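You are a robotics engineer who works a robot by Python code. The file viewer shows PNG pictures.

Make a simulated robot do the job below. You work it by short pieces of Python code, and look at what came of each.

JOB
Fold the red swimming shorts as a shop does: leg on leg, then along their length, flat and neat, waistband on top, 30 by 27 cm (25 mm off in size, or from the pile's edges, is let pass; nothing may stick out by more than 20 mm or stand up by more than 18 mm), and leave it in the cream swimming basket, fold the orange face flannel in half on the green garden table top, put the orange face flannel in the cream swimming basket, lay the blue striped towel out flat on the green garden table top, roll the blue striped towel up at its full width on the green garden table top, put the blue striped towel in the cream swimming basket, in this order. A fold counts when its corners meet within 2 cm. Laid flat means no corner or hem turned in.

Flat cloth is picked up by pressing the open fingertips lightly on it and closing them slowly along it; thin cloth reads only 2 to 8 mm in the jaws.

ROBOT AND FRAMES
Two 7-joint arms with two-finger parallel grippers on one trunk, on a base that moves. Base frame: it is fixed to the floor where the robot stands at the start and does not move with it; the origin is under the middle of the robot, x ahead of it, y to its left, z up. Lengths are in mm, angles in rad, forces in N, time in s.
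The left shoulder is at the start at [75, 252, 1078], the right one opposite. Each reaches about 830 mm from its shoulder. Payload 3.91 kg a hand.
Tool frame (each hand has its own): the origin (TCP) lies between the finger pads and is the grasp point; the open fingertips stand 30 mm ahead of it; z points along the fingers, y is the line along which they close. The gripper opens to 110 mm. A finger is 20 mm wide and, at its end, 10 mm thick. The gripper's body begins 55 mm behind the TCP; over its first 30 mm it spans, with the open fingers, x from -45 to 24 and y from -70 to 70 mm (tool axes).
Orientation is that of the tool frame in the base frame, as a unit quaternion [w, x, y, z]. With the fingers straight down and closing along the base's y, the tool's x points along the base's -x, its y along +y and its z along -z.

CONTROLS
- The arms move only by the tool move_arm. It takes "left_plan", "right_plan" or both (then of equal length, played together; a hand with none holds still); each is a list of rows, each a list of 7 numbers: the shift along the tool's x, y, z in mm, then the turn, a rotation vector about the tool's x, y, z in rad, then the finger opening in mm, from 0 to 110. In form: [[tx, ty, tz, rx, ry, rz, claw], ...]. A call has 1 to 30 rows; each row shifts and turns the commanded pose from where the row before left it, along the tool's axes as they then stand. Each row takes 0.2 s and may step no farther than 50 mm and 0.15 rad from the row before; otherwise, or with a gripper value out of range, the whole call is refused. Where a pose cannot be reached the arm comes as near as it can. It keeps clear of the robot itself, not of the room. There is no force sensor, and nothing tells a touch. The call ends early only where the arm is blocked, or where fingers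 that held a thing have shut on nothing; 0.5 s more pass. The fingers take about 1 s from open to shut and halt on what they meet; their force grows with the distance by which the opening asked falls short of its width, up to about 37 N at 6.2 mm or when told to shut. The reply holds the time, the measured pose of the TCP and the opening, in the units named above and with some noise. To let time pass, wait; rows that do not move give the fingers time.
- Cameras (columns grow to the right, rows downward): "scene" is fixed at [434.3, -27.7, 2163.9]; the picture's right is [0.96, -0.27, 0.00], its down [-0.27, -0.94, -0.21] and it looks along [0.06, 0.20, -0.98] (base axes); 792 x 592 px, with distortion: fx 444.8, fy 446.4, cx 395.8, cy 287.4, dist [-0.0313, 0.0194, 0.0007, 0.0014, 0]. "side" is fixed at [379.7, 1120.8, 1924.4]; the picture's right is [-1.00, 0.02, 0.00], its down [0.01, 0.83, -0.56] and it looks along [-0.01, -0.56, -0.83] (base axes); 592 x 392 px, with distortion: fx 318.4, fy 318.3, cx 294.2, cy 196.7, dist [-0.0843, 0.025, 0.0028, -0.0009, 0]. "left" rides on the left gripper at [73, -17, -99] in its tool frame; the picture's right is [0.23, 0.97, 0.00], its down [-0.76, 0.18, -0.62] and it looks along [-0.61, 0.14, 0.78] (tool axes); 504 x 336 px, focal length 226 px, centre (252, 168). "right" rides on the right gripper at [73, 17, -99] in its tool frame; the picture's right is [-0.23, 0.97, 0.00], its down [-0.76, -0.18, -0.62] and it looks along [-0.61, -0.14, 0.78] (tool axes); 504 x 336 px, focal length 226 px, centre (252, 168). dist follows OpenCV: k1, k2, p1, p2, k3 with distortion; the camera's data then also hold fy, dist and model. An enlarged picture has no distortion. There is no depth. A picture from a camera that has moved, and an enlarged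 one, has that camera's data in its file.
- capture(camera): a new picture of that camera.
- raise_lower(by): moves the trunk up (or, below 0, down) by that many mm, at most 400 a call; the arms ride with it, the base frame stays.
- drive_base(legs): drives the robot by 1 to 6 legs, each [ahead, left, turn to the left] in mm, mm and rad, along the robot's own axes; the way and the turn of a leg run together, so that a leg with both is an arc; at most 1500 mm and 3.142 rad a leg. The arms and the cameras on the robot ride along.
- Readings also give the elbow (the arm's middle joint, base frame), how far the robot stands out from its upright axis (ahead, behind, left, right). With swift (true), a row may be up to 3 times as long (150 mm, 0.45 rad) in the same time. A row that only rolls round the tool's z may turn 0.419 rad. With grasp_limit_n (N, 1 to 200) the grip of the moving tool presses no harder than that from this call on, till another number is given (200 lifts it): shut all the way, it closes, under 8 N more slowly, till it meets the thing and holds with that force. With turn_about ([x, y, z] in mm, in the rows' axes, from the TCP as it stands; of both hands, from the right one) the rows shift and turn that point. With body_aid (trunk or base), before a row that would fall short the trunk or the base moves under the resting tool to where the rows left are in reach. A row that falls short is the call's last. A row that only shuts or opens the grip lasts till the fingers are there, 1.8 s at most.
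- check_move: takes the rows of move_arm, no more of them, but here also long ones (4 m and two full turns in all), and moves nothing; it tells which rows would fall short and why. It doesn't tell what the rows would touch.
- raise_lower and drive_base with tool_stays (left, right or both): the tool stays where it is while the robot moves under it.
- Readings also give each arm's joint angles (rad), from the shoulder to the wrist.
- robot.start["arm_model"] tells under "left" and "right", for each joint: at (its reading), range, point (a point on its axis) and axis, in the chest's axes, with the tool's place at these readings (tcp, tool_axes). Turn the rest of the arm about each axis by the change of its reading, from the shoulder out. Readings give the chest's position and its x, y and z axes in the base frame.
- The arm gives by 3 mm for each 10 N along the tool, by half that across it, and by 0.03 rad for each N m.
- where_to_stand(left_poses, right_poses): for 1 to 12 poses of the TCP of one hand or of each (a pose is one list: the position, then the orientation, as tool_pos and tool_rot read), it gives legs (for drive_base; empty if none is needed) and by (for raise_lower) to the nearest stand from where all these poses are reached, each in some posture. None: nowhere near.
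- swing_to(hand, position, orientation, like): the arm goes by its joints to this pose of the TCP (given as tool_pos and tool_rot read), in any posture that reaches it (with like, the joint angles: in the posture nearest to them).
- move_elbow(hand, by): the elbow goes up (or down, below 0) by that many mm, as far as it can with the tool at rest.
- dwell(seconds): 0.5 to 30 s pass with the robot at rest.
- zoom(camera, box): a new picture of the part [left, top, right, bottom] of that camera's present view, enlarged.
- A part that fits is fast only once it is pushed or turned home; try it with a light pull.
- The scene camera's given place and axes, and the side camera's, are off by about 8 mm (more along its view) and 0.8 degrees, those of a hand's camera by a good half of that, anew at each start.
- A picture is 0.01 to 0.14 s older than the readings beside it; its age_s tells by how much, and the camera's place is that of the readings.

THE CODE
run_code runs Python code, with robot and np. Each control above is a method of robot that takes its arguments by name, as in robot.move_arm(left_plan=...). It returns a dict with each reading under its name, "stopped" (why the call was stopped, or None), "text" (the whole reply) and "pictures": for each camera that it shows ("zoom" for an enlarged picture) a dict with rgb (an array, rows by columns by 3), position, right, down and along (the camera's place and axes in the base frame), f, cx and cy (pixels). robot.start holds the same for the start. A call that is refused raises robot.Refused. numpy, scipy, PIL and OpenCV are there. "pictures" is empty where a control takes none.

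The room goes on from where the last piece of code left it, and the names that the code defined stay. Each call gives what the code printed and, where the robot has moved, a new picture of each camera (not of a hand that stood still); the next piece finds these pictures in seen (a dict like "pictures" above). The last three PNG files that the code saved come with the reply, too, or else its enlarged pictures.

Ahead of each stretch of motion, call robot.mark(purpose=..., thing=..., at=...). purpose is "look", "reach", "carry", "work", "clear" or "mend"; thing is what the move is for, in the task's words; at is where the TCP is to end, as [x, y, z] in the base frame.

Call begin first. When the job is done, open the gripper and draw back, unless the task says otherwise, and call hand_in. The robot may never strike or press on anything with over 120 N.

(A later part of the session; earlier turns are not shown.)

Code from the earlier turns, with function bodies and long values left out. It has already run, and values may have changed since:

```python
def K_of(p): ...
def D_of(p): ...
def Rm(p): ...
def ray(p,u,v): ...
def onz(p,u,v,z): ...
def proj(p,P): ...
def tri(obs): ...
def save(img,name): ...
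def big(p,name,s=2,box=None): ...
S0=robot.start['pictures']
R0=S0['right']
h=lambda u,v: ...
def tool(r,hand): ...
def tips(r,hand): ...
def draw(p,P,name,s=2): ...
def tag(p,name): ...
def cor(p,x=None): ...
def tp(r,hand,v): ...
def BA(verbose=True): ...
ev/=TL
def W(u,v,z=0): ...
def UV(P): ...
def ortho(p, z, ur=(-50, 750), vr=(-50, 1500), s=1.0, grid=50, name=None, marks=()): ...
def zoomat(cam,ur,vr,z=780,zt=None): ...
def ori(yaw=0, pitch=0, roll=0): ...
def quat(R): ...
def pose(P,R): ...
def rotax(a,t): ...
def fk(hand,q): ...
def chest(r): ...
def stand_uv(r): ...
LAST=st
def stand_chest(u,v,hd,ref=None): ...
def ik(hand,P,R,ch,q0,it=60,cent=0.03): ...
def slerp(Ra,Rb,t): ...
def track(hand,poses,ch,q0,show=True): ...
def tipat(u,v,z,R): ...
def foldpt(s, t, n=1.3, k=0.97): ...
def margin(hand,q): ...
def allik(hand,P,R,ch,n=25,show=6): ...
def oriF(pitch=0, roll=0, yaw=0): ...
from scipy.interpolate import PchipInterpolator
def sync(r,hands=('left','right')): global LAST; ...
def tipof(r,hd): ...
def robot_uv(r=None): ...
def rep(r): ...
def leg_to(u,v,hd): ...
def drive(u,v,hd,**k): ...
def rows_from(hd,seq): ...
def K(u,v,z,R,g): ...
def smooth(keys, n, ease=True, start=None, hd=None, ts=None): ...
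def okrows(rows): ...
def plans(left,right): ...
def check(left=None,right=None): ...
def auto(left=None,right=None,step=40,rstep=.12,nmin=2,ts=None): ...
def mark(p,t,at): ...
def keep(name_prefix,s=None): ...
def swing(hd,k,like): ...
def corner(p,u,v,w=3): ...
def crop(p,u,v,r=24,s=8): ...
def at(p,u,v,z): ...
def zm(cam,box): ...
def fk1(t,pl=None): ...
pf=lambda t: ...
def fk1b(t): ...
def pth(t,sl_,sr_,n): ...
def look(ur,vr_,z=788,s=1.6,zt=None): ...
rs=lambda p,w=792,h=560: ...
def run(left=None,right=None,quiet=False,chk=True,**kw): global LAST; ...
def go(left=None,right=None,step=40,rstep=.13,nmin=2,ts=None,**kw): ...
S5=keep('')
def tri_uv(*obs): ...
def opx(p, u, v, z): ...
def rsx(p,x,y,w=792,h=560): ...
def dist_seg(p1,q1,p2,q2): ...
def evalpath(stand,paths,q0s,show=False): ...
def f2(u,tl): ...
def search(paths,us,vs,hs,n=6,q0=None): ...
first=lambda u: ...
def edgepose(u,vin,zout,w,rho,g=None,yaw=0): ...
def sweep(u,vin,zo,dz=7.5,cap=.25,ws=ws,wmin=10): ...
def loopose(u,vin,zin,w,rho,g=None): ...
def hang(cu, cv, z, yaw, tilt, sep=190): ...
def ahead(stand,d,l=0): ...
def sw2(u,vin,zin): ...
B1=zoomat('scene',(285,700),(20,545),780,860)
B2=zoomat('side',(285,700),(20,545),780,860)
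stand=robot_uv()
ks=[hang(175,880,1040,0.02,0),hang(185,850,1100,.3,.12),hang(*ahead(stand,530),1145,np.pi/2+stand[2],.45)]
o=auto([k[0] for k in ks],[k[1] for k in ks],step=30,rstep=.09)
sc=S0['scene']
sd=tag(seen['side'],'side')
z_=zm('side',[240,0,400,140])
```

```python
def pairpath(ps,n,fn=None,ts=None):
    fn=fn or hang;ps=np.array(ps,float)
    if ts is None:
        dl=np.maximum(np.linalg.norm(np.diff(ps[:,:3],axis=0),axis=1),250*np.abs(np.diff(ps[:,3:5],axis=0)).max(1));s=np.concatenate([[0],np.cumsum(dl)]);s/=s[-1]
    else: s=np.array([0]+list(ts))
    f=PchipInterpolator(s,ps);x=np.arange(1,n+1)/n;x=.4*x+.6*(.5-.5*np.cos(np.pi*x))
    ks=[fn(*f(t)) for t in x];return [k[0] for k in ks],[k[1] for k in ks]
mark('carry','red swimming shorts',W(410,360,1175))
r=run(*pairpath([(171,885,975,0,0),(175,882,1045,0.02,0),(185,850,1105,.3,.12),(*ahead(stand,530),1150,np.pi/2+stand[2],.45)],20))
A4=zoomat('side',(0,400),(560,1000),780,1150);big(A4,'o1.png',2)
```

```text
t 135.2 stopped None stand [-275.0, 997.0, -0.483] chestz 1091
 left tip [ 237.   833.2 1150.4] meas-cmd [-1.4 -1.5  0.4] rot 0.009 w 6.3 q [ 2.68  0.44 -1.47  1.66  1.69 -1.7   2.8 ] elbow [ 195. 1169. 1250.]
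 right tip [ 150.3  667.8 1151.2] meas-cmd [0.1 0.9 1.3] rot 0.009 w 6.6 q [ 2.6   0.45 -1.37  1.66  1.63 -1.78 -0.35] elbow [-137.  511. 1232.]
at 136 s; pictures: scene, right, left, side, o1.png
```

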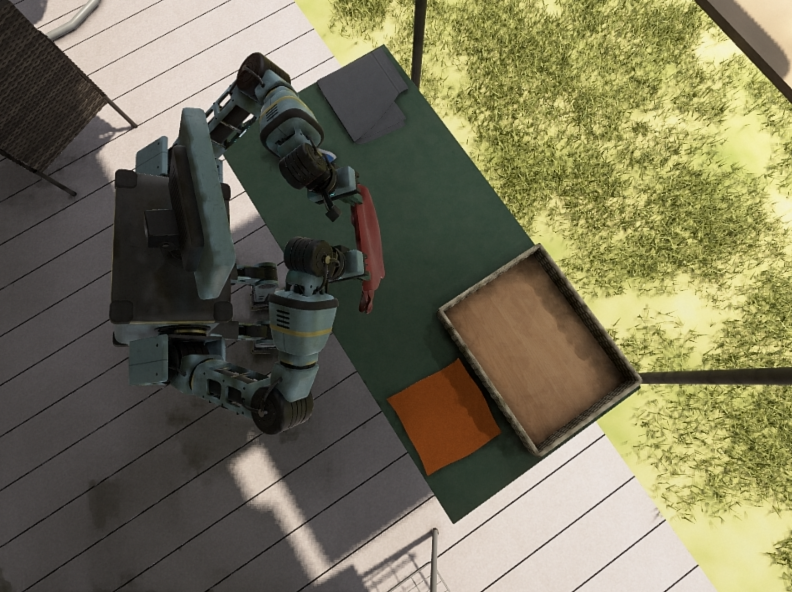

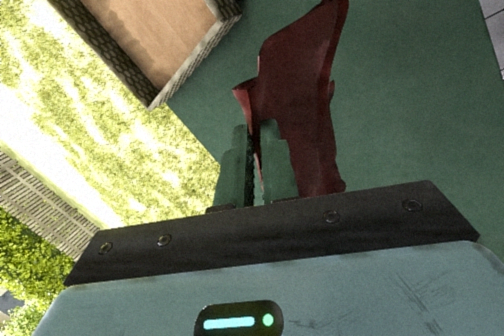

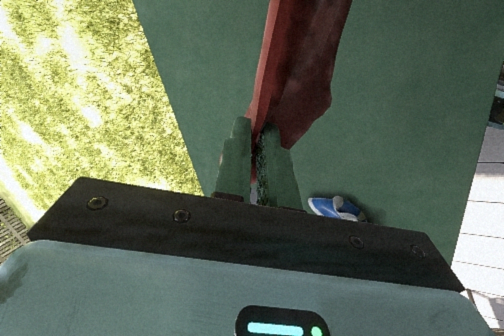

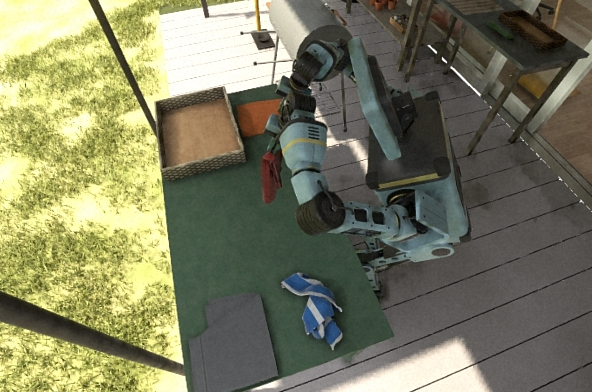

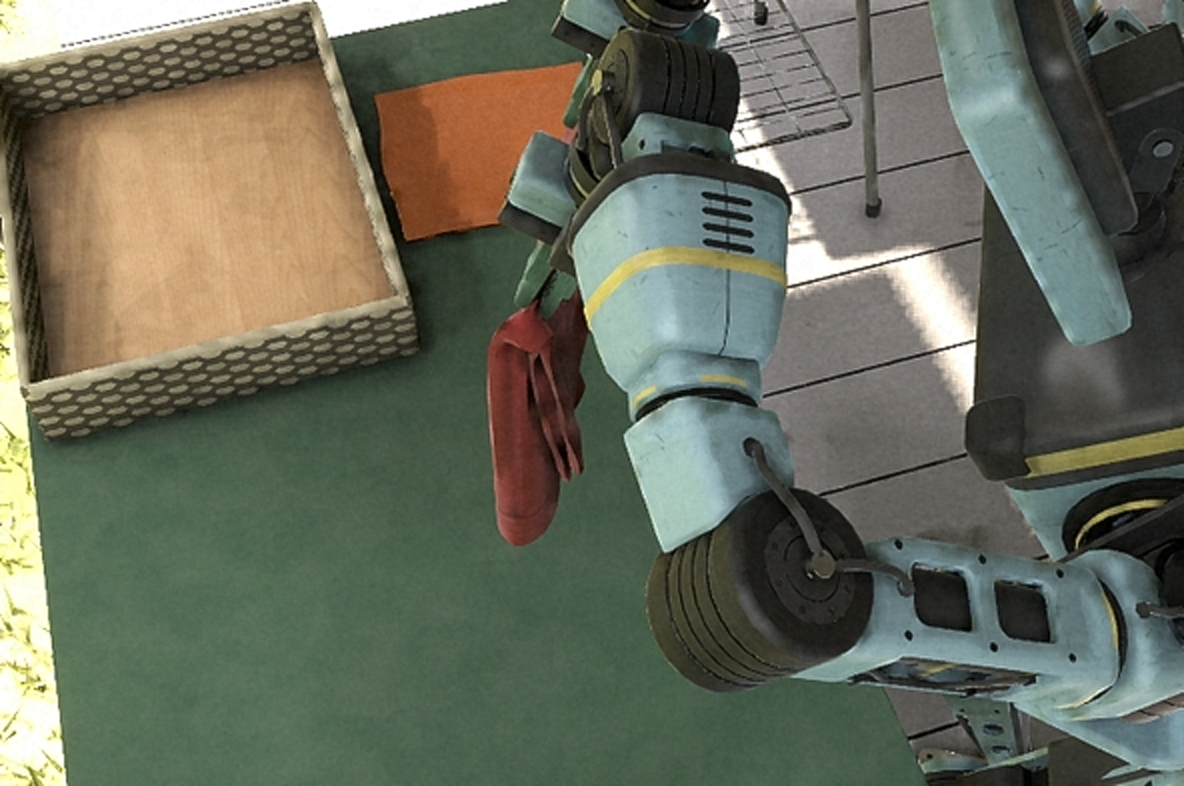

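```python
r=drive(-122,365,0.0)
cl=tipof(LAST,'left');cr=tipof(LAST,'right');c0=(cl+cr)/2;yaw0=np.arctan2(cl[1]-cr[1],cl[0]-cr[0]);print(c0,yaw0,np.linalg.norm(cl-cr))
mark('carry','red swimming shorts',W(615,357,1110))
r=run(*pairpath([(*c0,yaw0,.45),(530,357,1135,np.pi/2,.47),(622,357,1085,np.pi/2,.5)],12))
A3=zoomat('scene',(300,700),(100,560),780,1080);A4=zoomat('side',(300,700),(100,560),780,1080);big(A3,'o1.png',1.5);big(A4,'o2.png',2)
```

```text
t 142.2 stopped None stand [-118.0, 362.0, -0.012] chestz 1091
 left tip [ 412.6  446.7 1150.3] meas-cmd [0. 0. 0.] rot 0.000 w 6.3 q [ 2.68  0.44 -1.47  1.66  1.69 -1.7   2.8 ] elbow [ 223.  727. 1250.]
 right tip [ 410.7  260.  1150.4] meas-cmd [0. 0. 0.] rot 0.000 w 6.6 q [ 2.6   0.45 -1.37  1.66  1.63 -1.78 -0.35] elbow [ 226.  -11. 1232.]
[ 411.65226762  353.32774819 1150.35027831] 1.560199125266873 186.65553164774138
t 145.6 stopped None stand [-118.0, 362.0, -0.012] chestz 1090
 left tip [ 622.   449.2 1085.5] meas-cmd [-0.  -2.5  0.5] rot 0.011 w 6.3 q [ 2.45  0.12 -1.56  0.79  1.46 -1.45  2.26] elbow [ 273.  621. 1191.]
 right tip [ 621.3  264.  1085.7] meas-cmd [-0.4  1.9  0.9] rot 0.013 w 6.6 q [ 2.42  0.1  -1.47  0.75  1.39 -1.48 -0.93] elbow [ 272.  104. 1183.]
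at 147 s; pictures: scene, right, left, side, o1.png, o2.png
```

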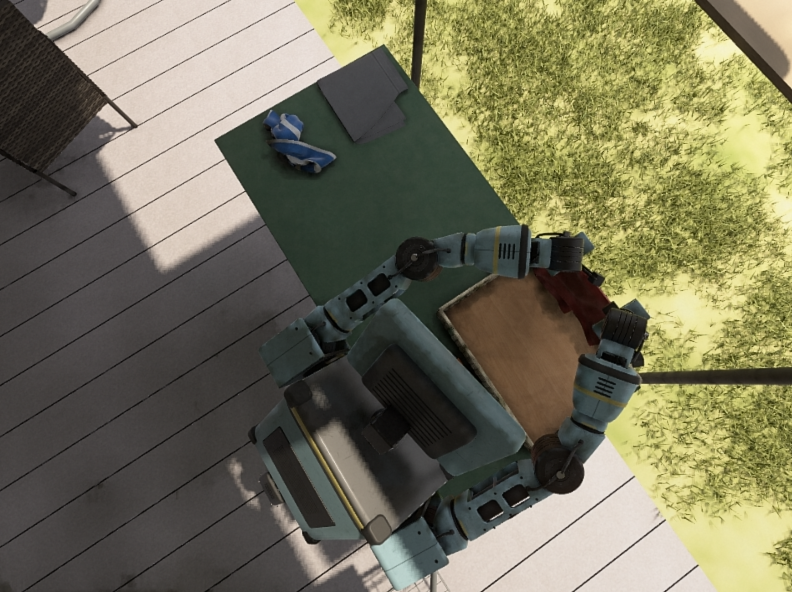

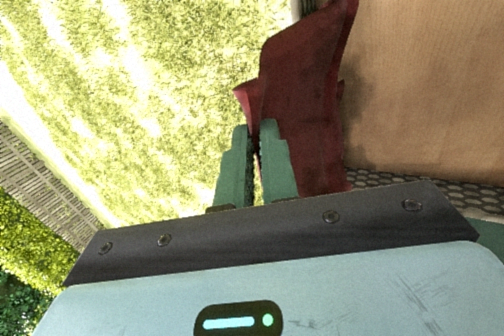

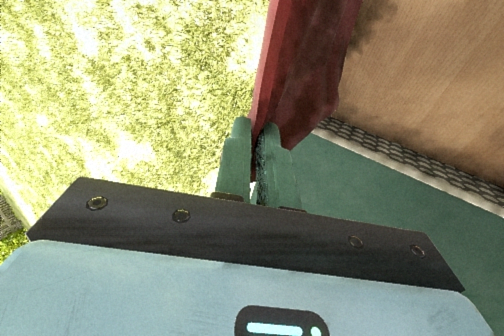

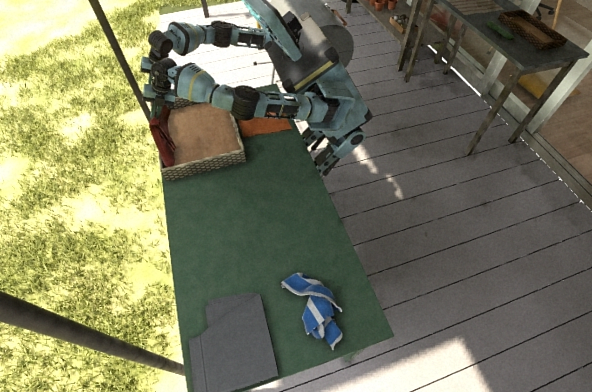

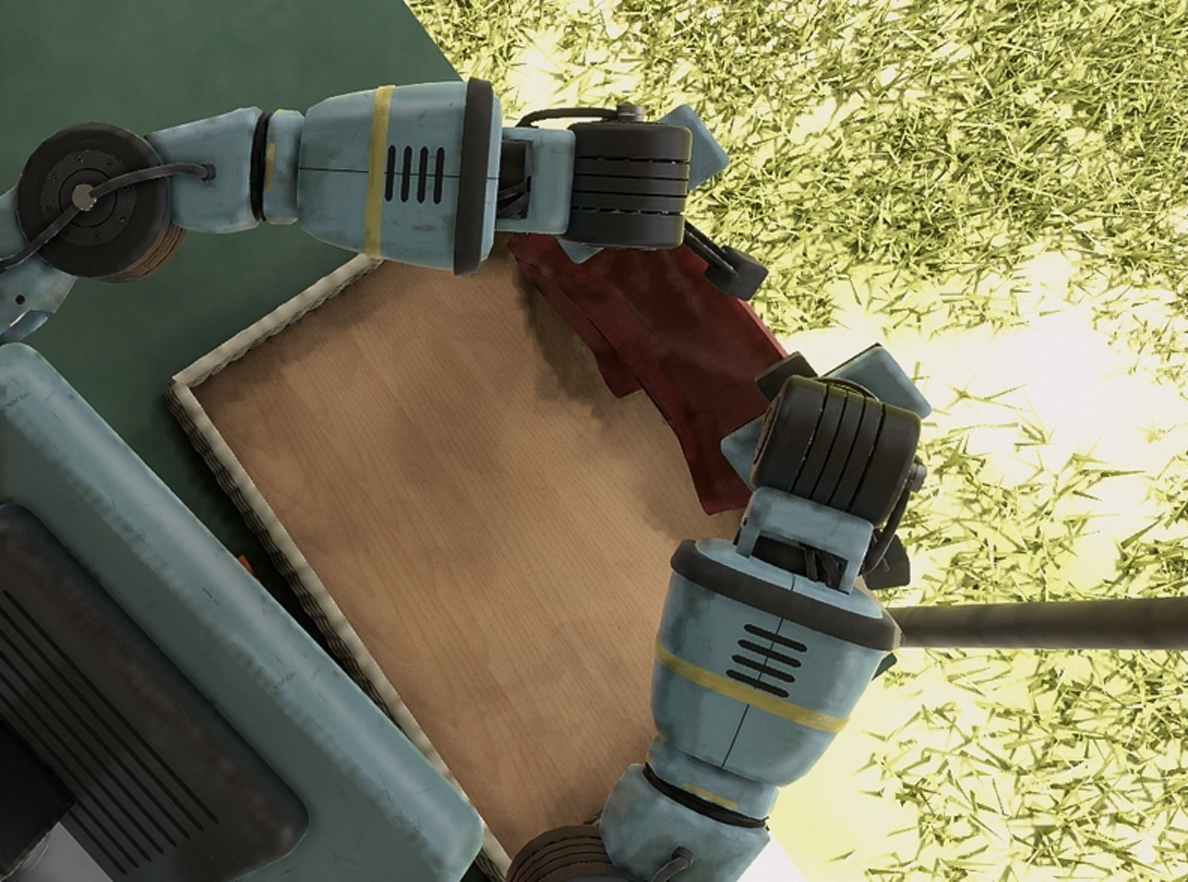

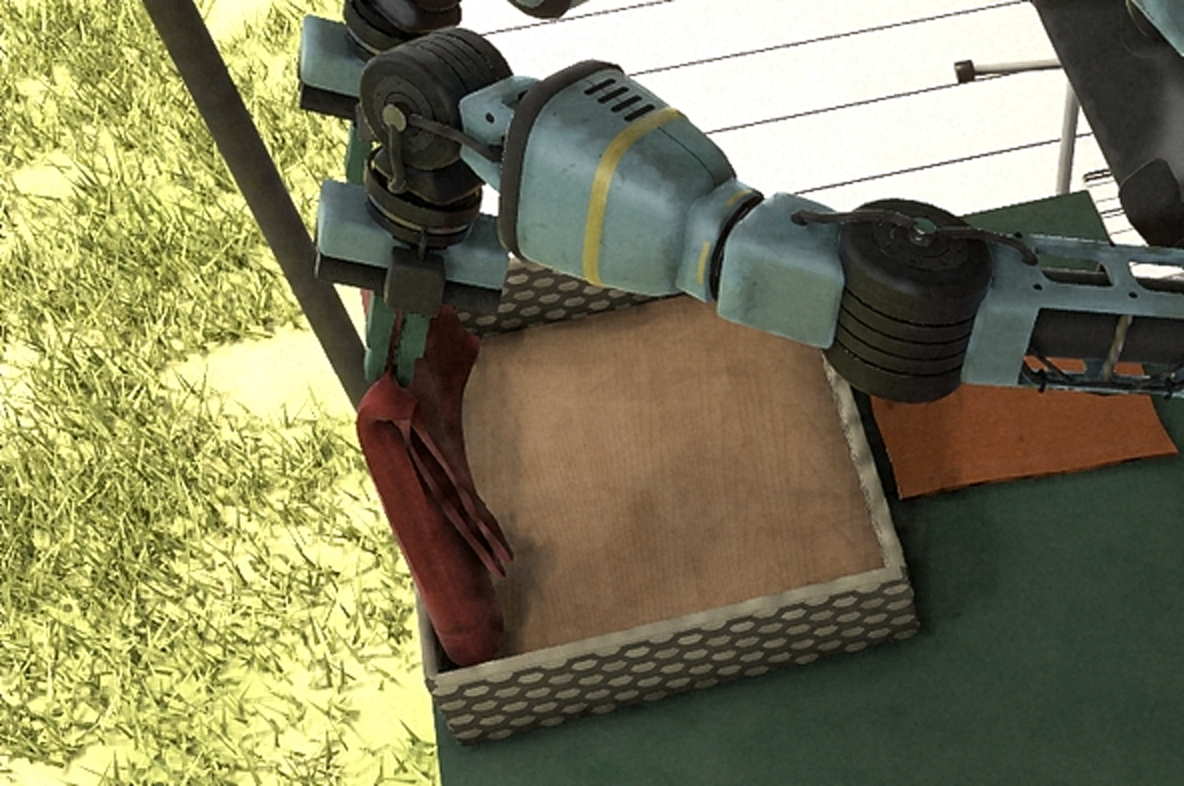

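```python
S6=keep('')
f15=lambda u,v:((u+.5)/1.5-.5,(v+.5)/1.5-.5)
print('waist outer',tri_uv((A3,*f15(620,397)),(S6['right'],344,82)))
print('hem outer',tri_uv((A3,*f15(710,514)),(A4,*h(480,340))))
for v_ in (480,495,505): print(v_,[UV((lambda o,d:o+d*((v_-UV(o)[1])/(d[:2]@ev)))(*ray(cor(A4),*h(*p)))).round() for p in((470,665),(503,578),(513,556))])
```

```text
waist outer (array([607.7, 318.5, 870.6]), [5.3, 5.3])
hem outer (array([591.5, 207.1, 908.2]), [1.8, 1.8])
480 [array([657., 480., 816.]), array([604., 480., 901.]), array([590., 480., 921.])]
495 [array([653., 495., 832.]), array([600., 495., 915.]), array([587., 495., 935.])]
505 [array([651., 505., 842.]), array([598., 505., 925.]), array([584., 505., 945.])]
at 147 s; pictures: none, as the robot has not moved
```

```python
H=lambda u,v,z,y,t:hang(u,v,z,y,t,sep=184)
Y=np.pi/2
mark('carry','red swimming shorts',W(470,357,925))
r=run(*pairpath([(622,357,1085,Y,.5),(624,357,1050,Y,.55),(603,357,1005,Y,.6),(585,357,975,Y,.62),(540,357,952,Y,.62),(470,357,900,Y,.58)],18,fn=H))
A3=zoomat('scene',(300,700),(100,560),780,900);A4=zoomat('side',(300,700),(100,560),780,900);big(A3,'o1.png',1.5);big(A4,'o2.png',2)
```

```text
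t 151.4 stopped None stand [-118.0, 362.0, -0.012] chestz 1091
 left tip [470.8 449.5 900.8] meas-cmd [0.6 0.4 0.7] rot 0.008 w 6.3 q [ 2.16  0.51 -1.62  1.89  1.02 -1.44  3.01] elbow [ 266.  746. 1094.]
 right tip [469.9 265.1 900.9] meas-cmd [-0.1  0.   0.9] rot 0.004 w 6.6 q [ 2.2   0.51 -1.66  1.88  1.06 -1.4  -0.14] elbow [ 256.  -29. 1105.]
at 152 s; pictures: scene, right, left, side, o1.png, o2.png
```

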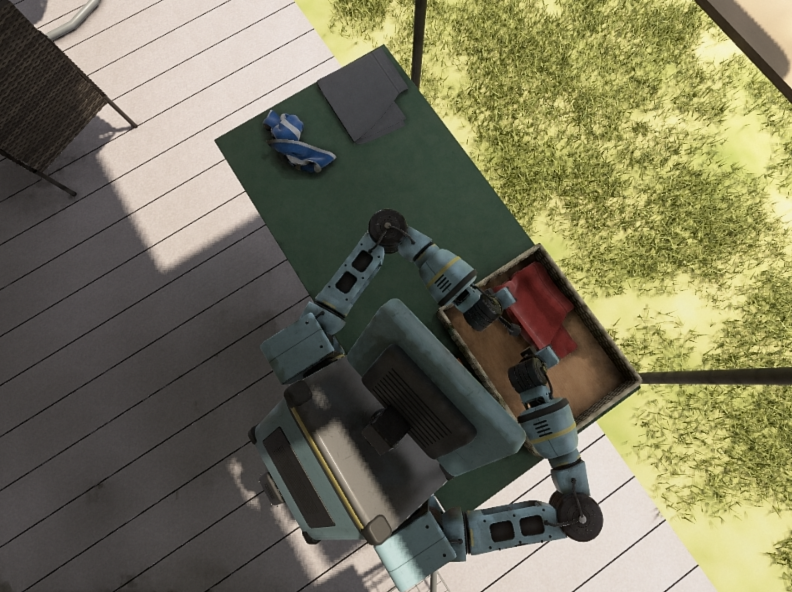

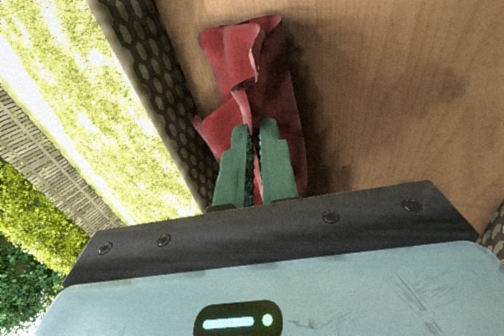

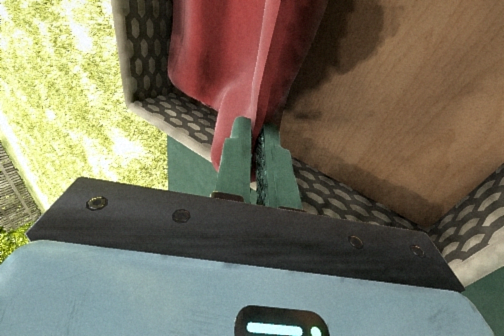

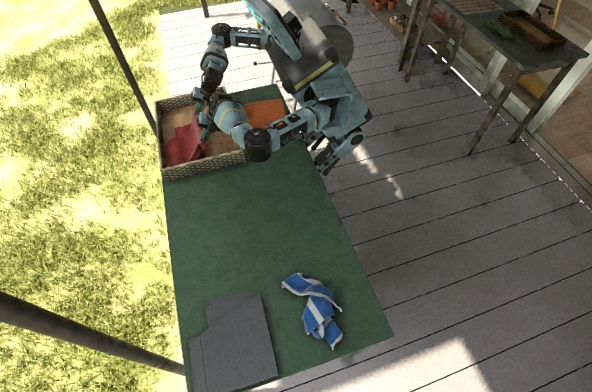

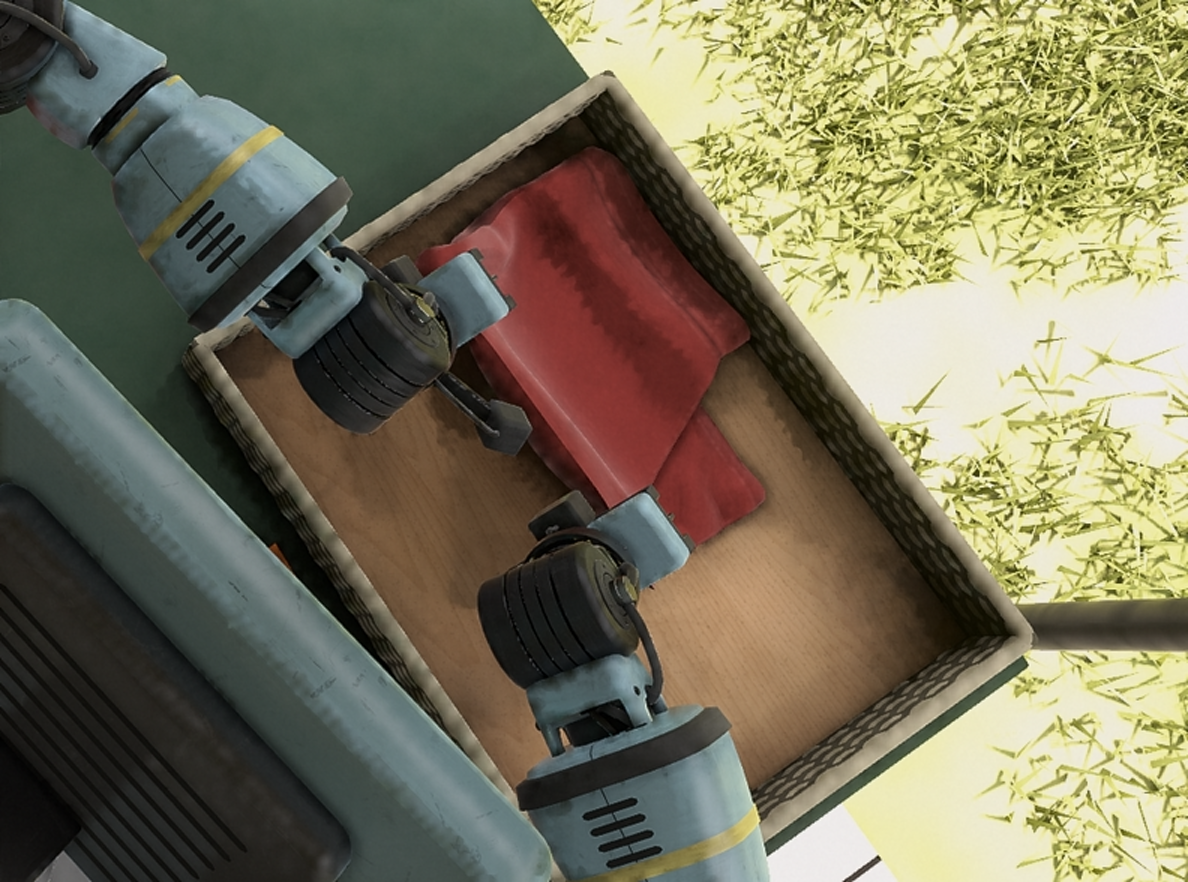

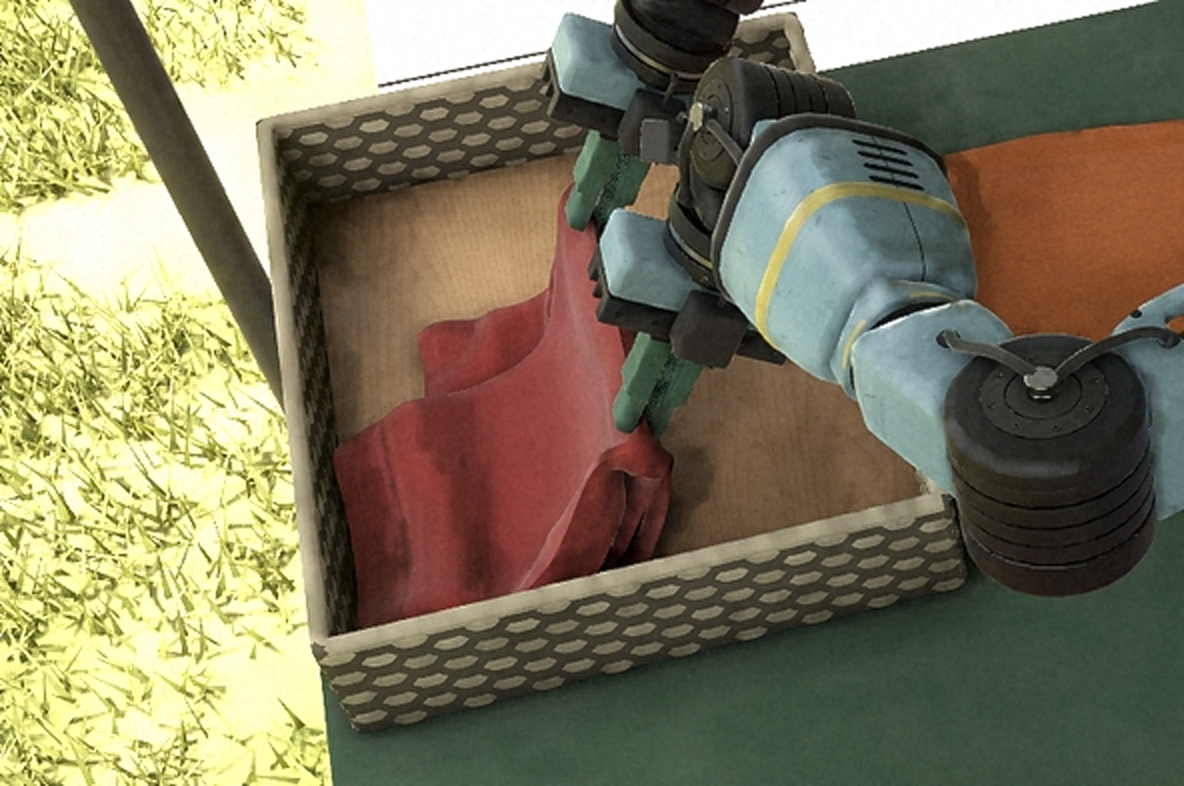

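```python
ps_=[(470,357,900,Y,.58),(420,357,858,Y,.48),(385,357,832,Y,.34),(368,357,820,Y,.25)]
L_,R_=pairpath(ps_,12,fn=H);check(L_,R_)
ortho(A3,800,(300,700),(100,560),2,name='o1.png')
```

```text
every row is in reach
at 152 s; pictures: scene, side, o1.png
```

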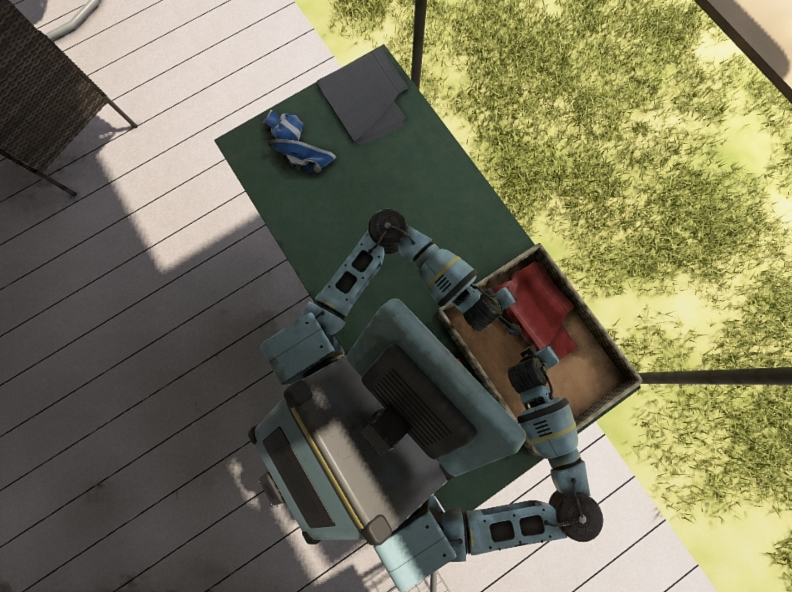

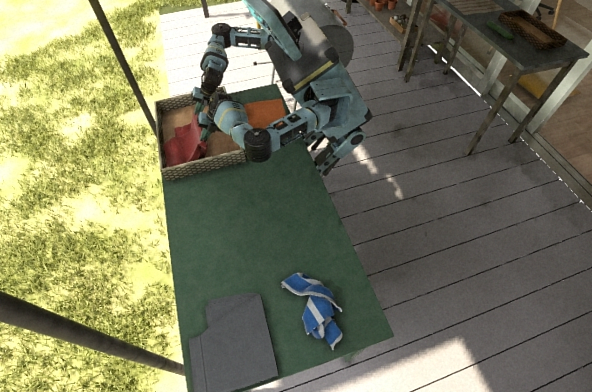

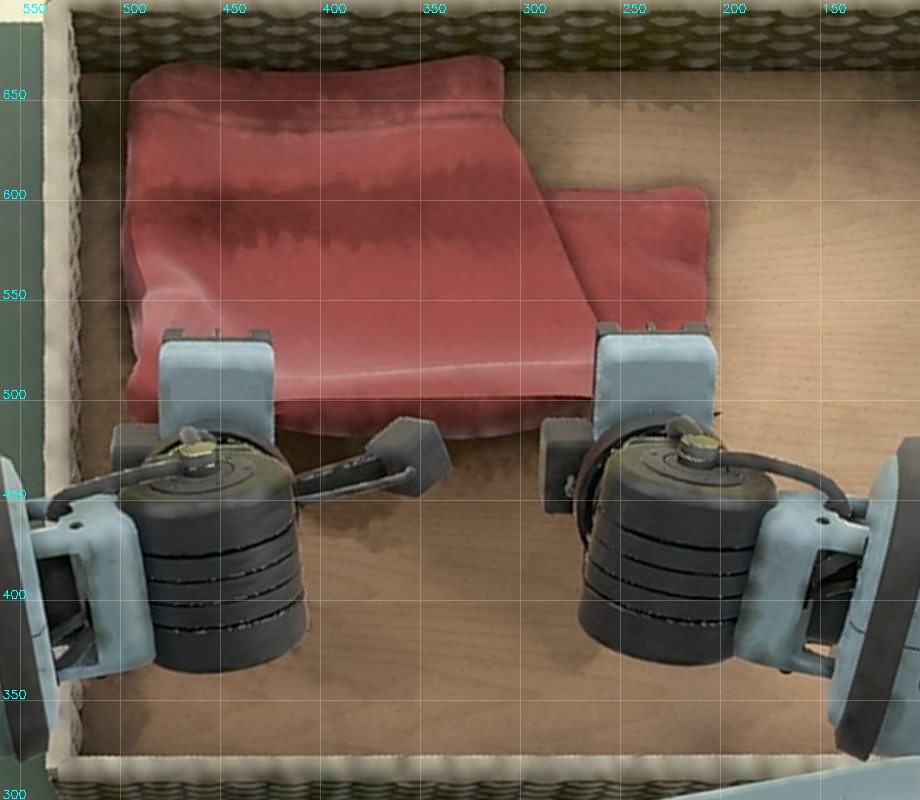

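```python
mark('carry','red swimming shorts',W(365,357,850))
ps_=[(470,357,900,Y,.58),(422,357,858,Y,.48),(388,357,832,Y,.34),(372,357,820,Y,.25)]
r=run(*pairpath(ps_,12,fn=H))
A3=zoomat('scene',(300,700),(100,560),780,860);A4=zoomat('side',(300,700),(100,560),780,860);ortho(A3,800,(300,700),(100,560),2,name='o1.png');big(A4,'o2.png',2)
```

```text
t 154.5 stopped None stand [-118.0, 362.0, -0.012] chestz 1091
 left tip [373.  448.5 821.1] meas-cmd [ 0.8 -0.6  1. ] rot 0.005 w 6.3 q [ 1.84  0.51 -1.41  1.99  1.12 -1.66  3.  ] elbow [ 255.  748. 1005.]
 right tip [371.9 265.2 820.4] meas-cmd [-0.1  0.2  0.4] rot 0.003 w 6.6 q [ 2.09  0.53 -1.7   1.99  1.25 -1.43 -0.08] elbow [ 254.  -35. 1071.]
at 155 s; pictures: scene, right, left, side, o1.png, o2.png
```

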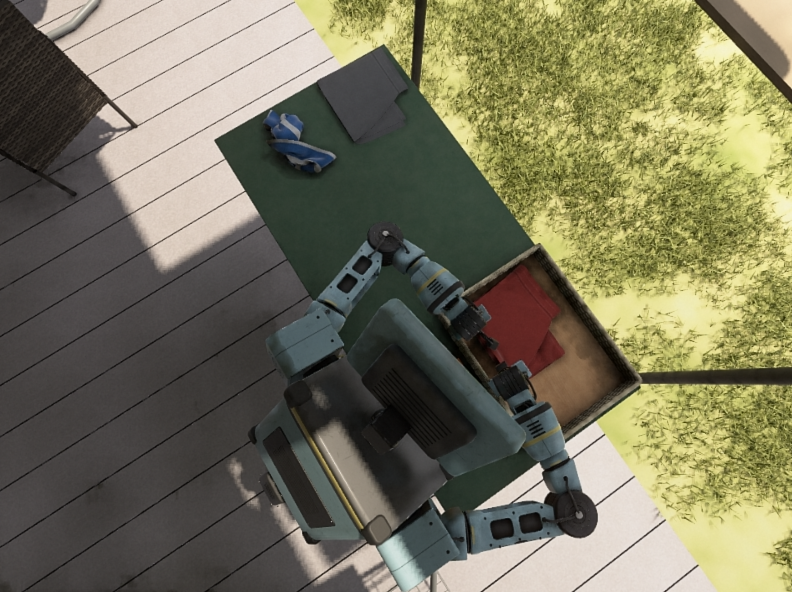

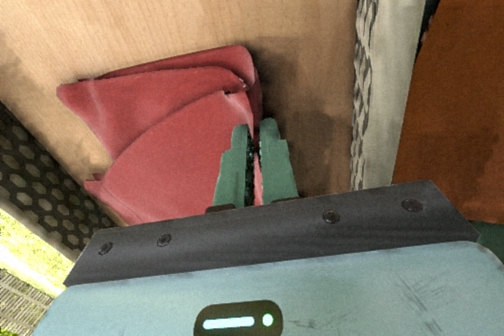

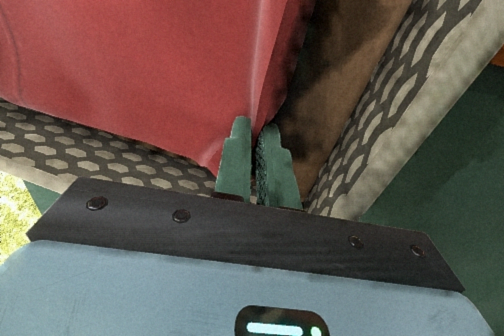

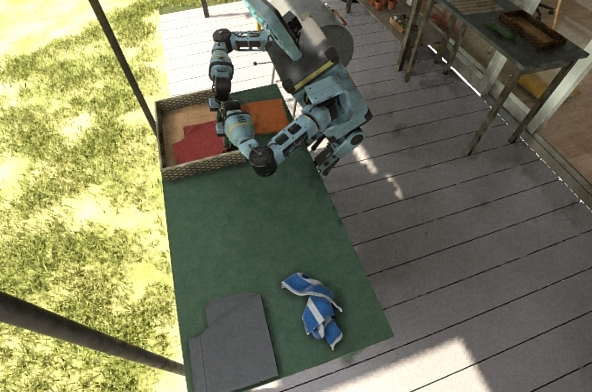

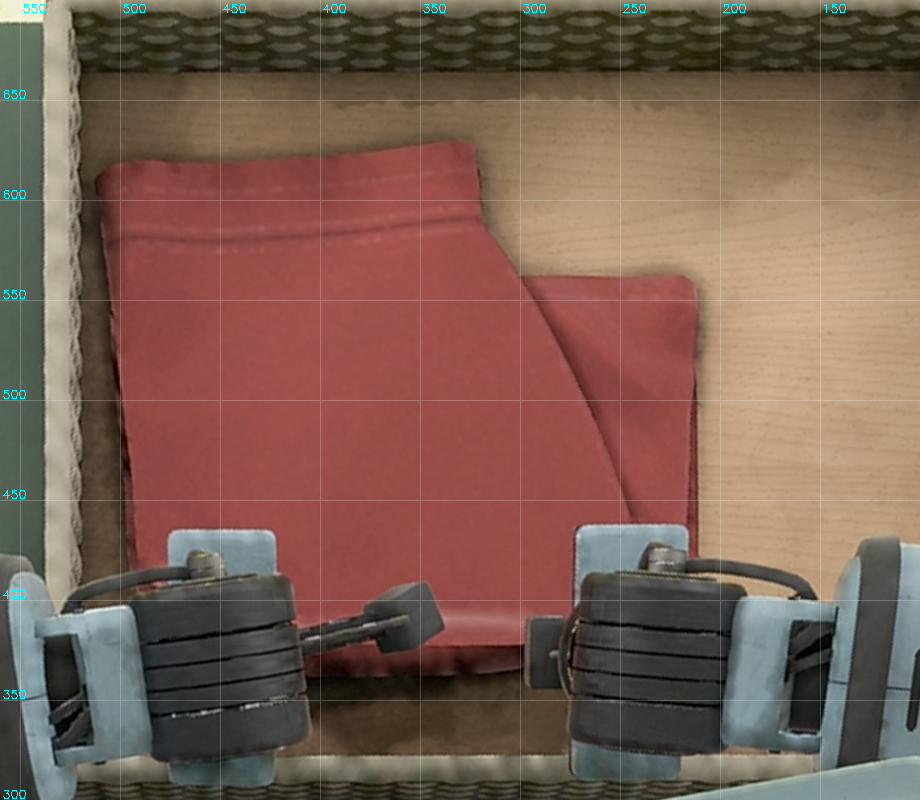

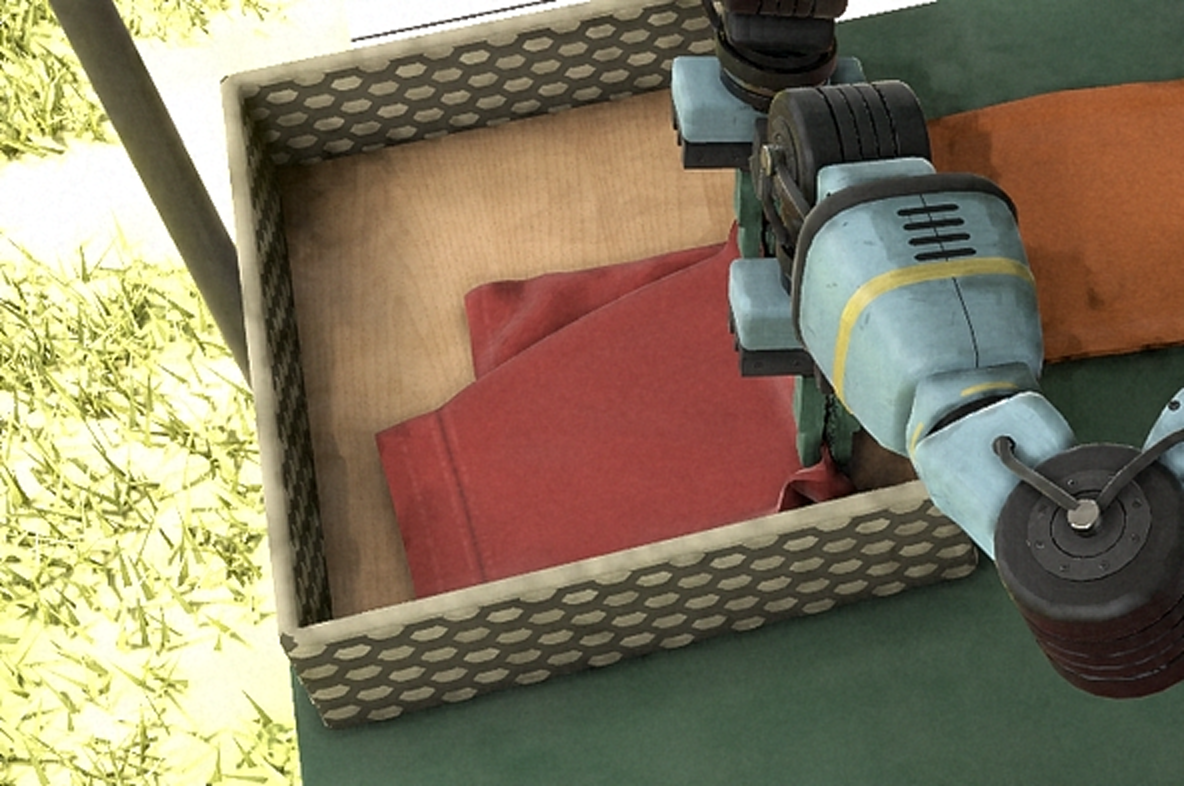

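```python
mark('clear','red swimming shorts',W(370,357,920))
def Hg(u,v,z,y,t,g):
    a_,b_=hang(u,v,z,y,t,sep=184);return (a_[0],a_[1],g),(b_[0],b_[1],g)
s_=[Hg(372,357,819,Y,.23,14),Hg(371,357,818,Y,.2,24),Hg(371,357,822,Y,.2,24)]
L_,R_=pairpath([(371,357,822,Y,.2),(368,357,850,Y,.2),(385,357,900,Y,.15)],6,fn=lambda *p:Hg(*p,24))
r=run([s[0] for s in s_]+L_,[s[1] for s in s_]+R_)
A3=zoomat('scene',(300,700),(100,560),780,860);A4=zoomat('side',(300,700),(100,560),780,860);ortho(A3,800,(300,700),(100,560),2,name='o1.png');big(A4,'o2.png',2)
A1=zm('left',[100,0,420,213]);A2=zm('right',[100,0,420,213]);save(np.hstack([rs(A1),rs(A2)]),'o3.png')
```

```text
t 156.9 stopped None stand [-118.0, 362.0, -0.012] chestz 1091
 left tip [386.  448.9 901. ] meas-cmd [ 1.1 -0.2  1. ] rot 0.004 w 24.1 q [ 1.97  0.47 -1.29  1.86  1.36 -1.78  2.92] elbow [ 268.  736. 1047.]
 right tip [385.1 264.5 900.8] meas-cmd [ 0.2 -0.6  0.8] rot 0.006 w 23.4 q [ 2.22  0.51 -1.58  1.87  1.52 -1.54 -0.22] elbow [ 256.  -29. 1113.]
at 157 s; pictures: scene, right, left, side, o1.png, o2.png, o3.png
```

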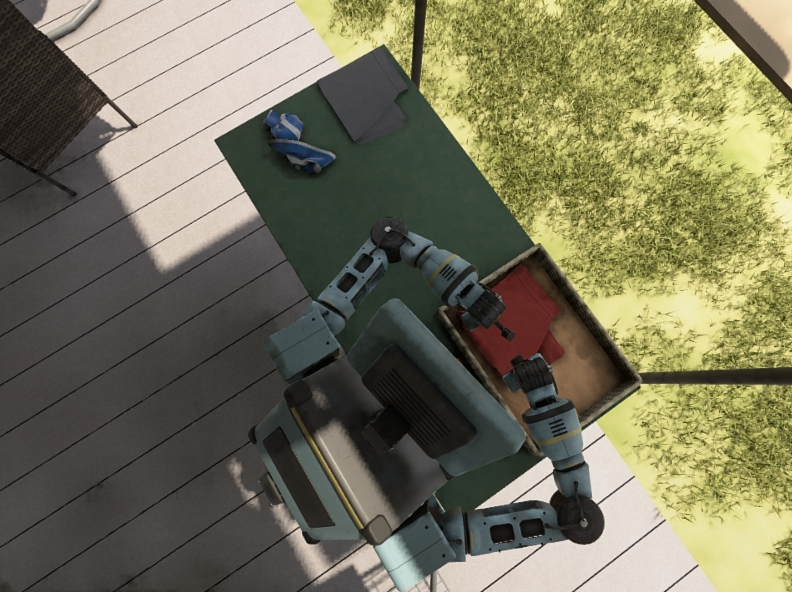

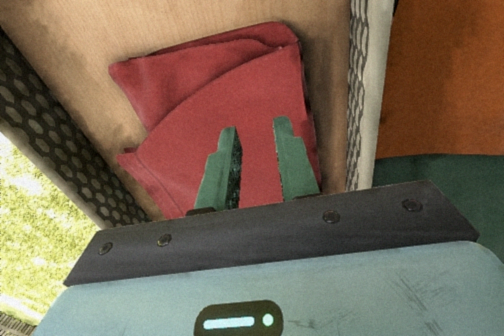

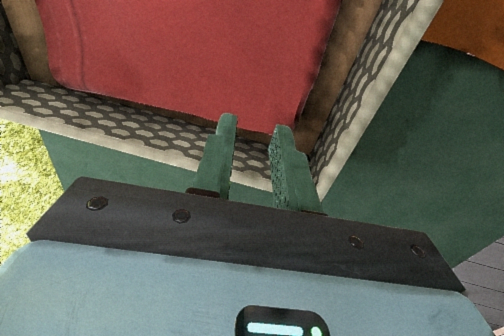

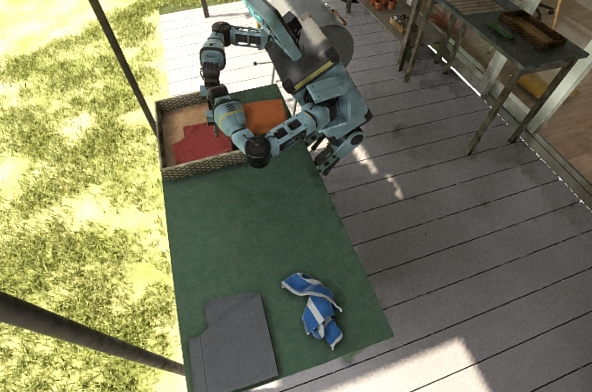

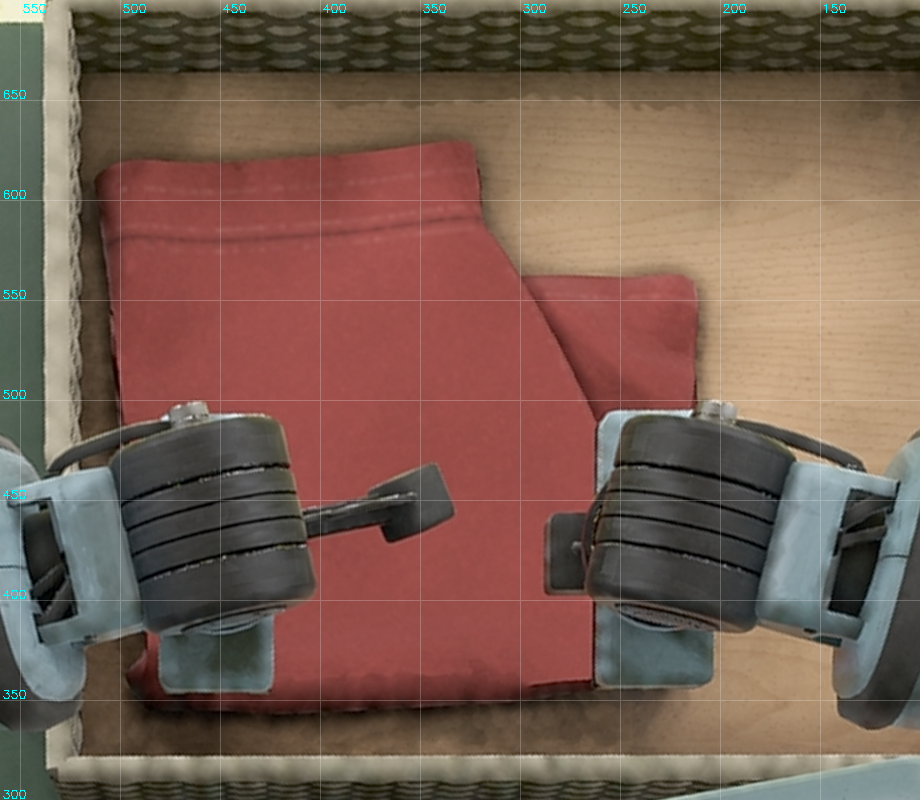

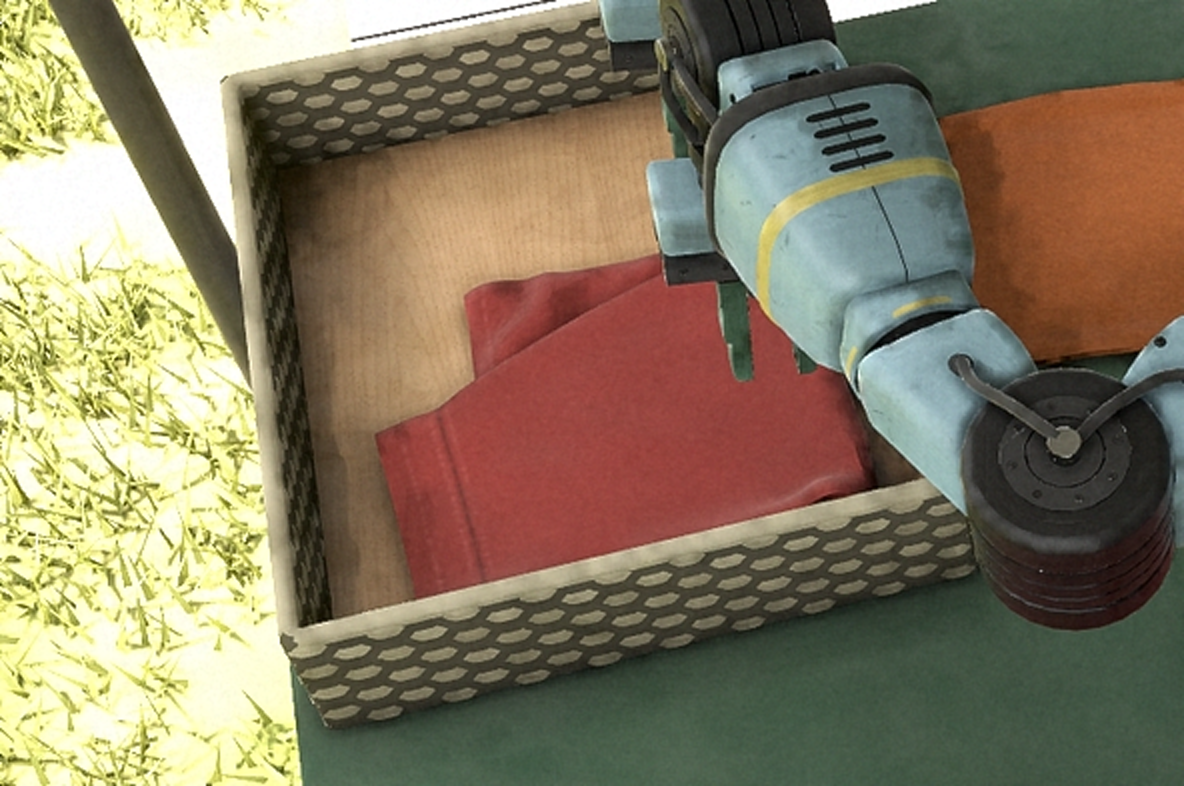

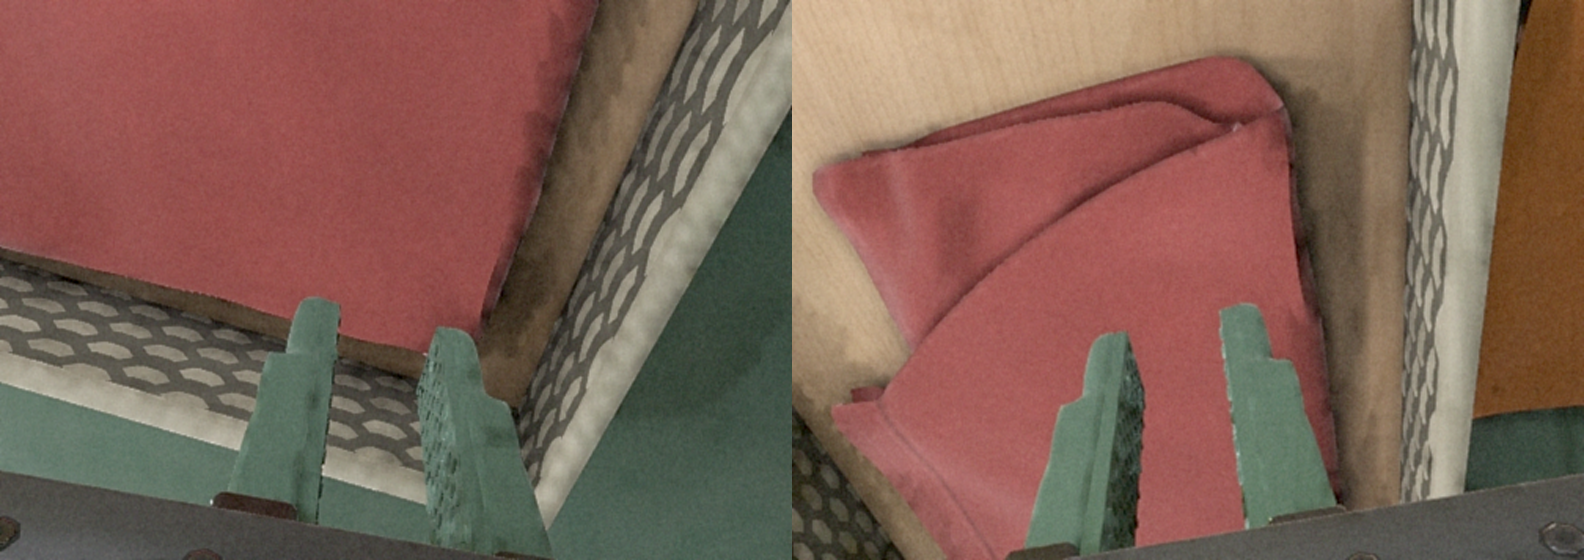

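```python
S7=keep('');S7['l']=A1;S7['r']=A2
C1=zoomat('scene',(500,640),(195,345),790,810);C2=zoomat('side',(500,640),(195,345),790,810)
C3=zm('right',[95,45,185,105]);C4=zm('right',[235,10,325,70])
C5=zm('left',[225,90,315,150]);C6=zm('left',[20,30,110,90])
save(np.hstack([rs(C1),rs(C2)]),'o1.png');save(np.hstack([rs(C3),rs(C4)]),'o2.png');save(np.hstack([rs(C5),rs(C6)]),'o3.png')
```

```text
at 157 s; pictures: o1.png, o2.png, o3.png
```

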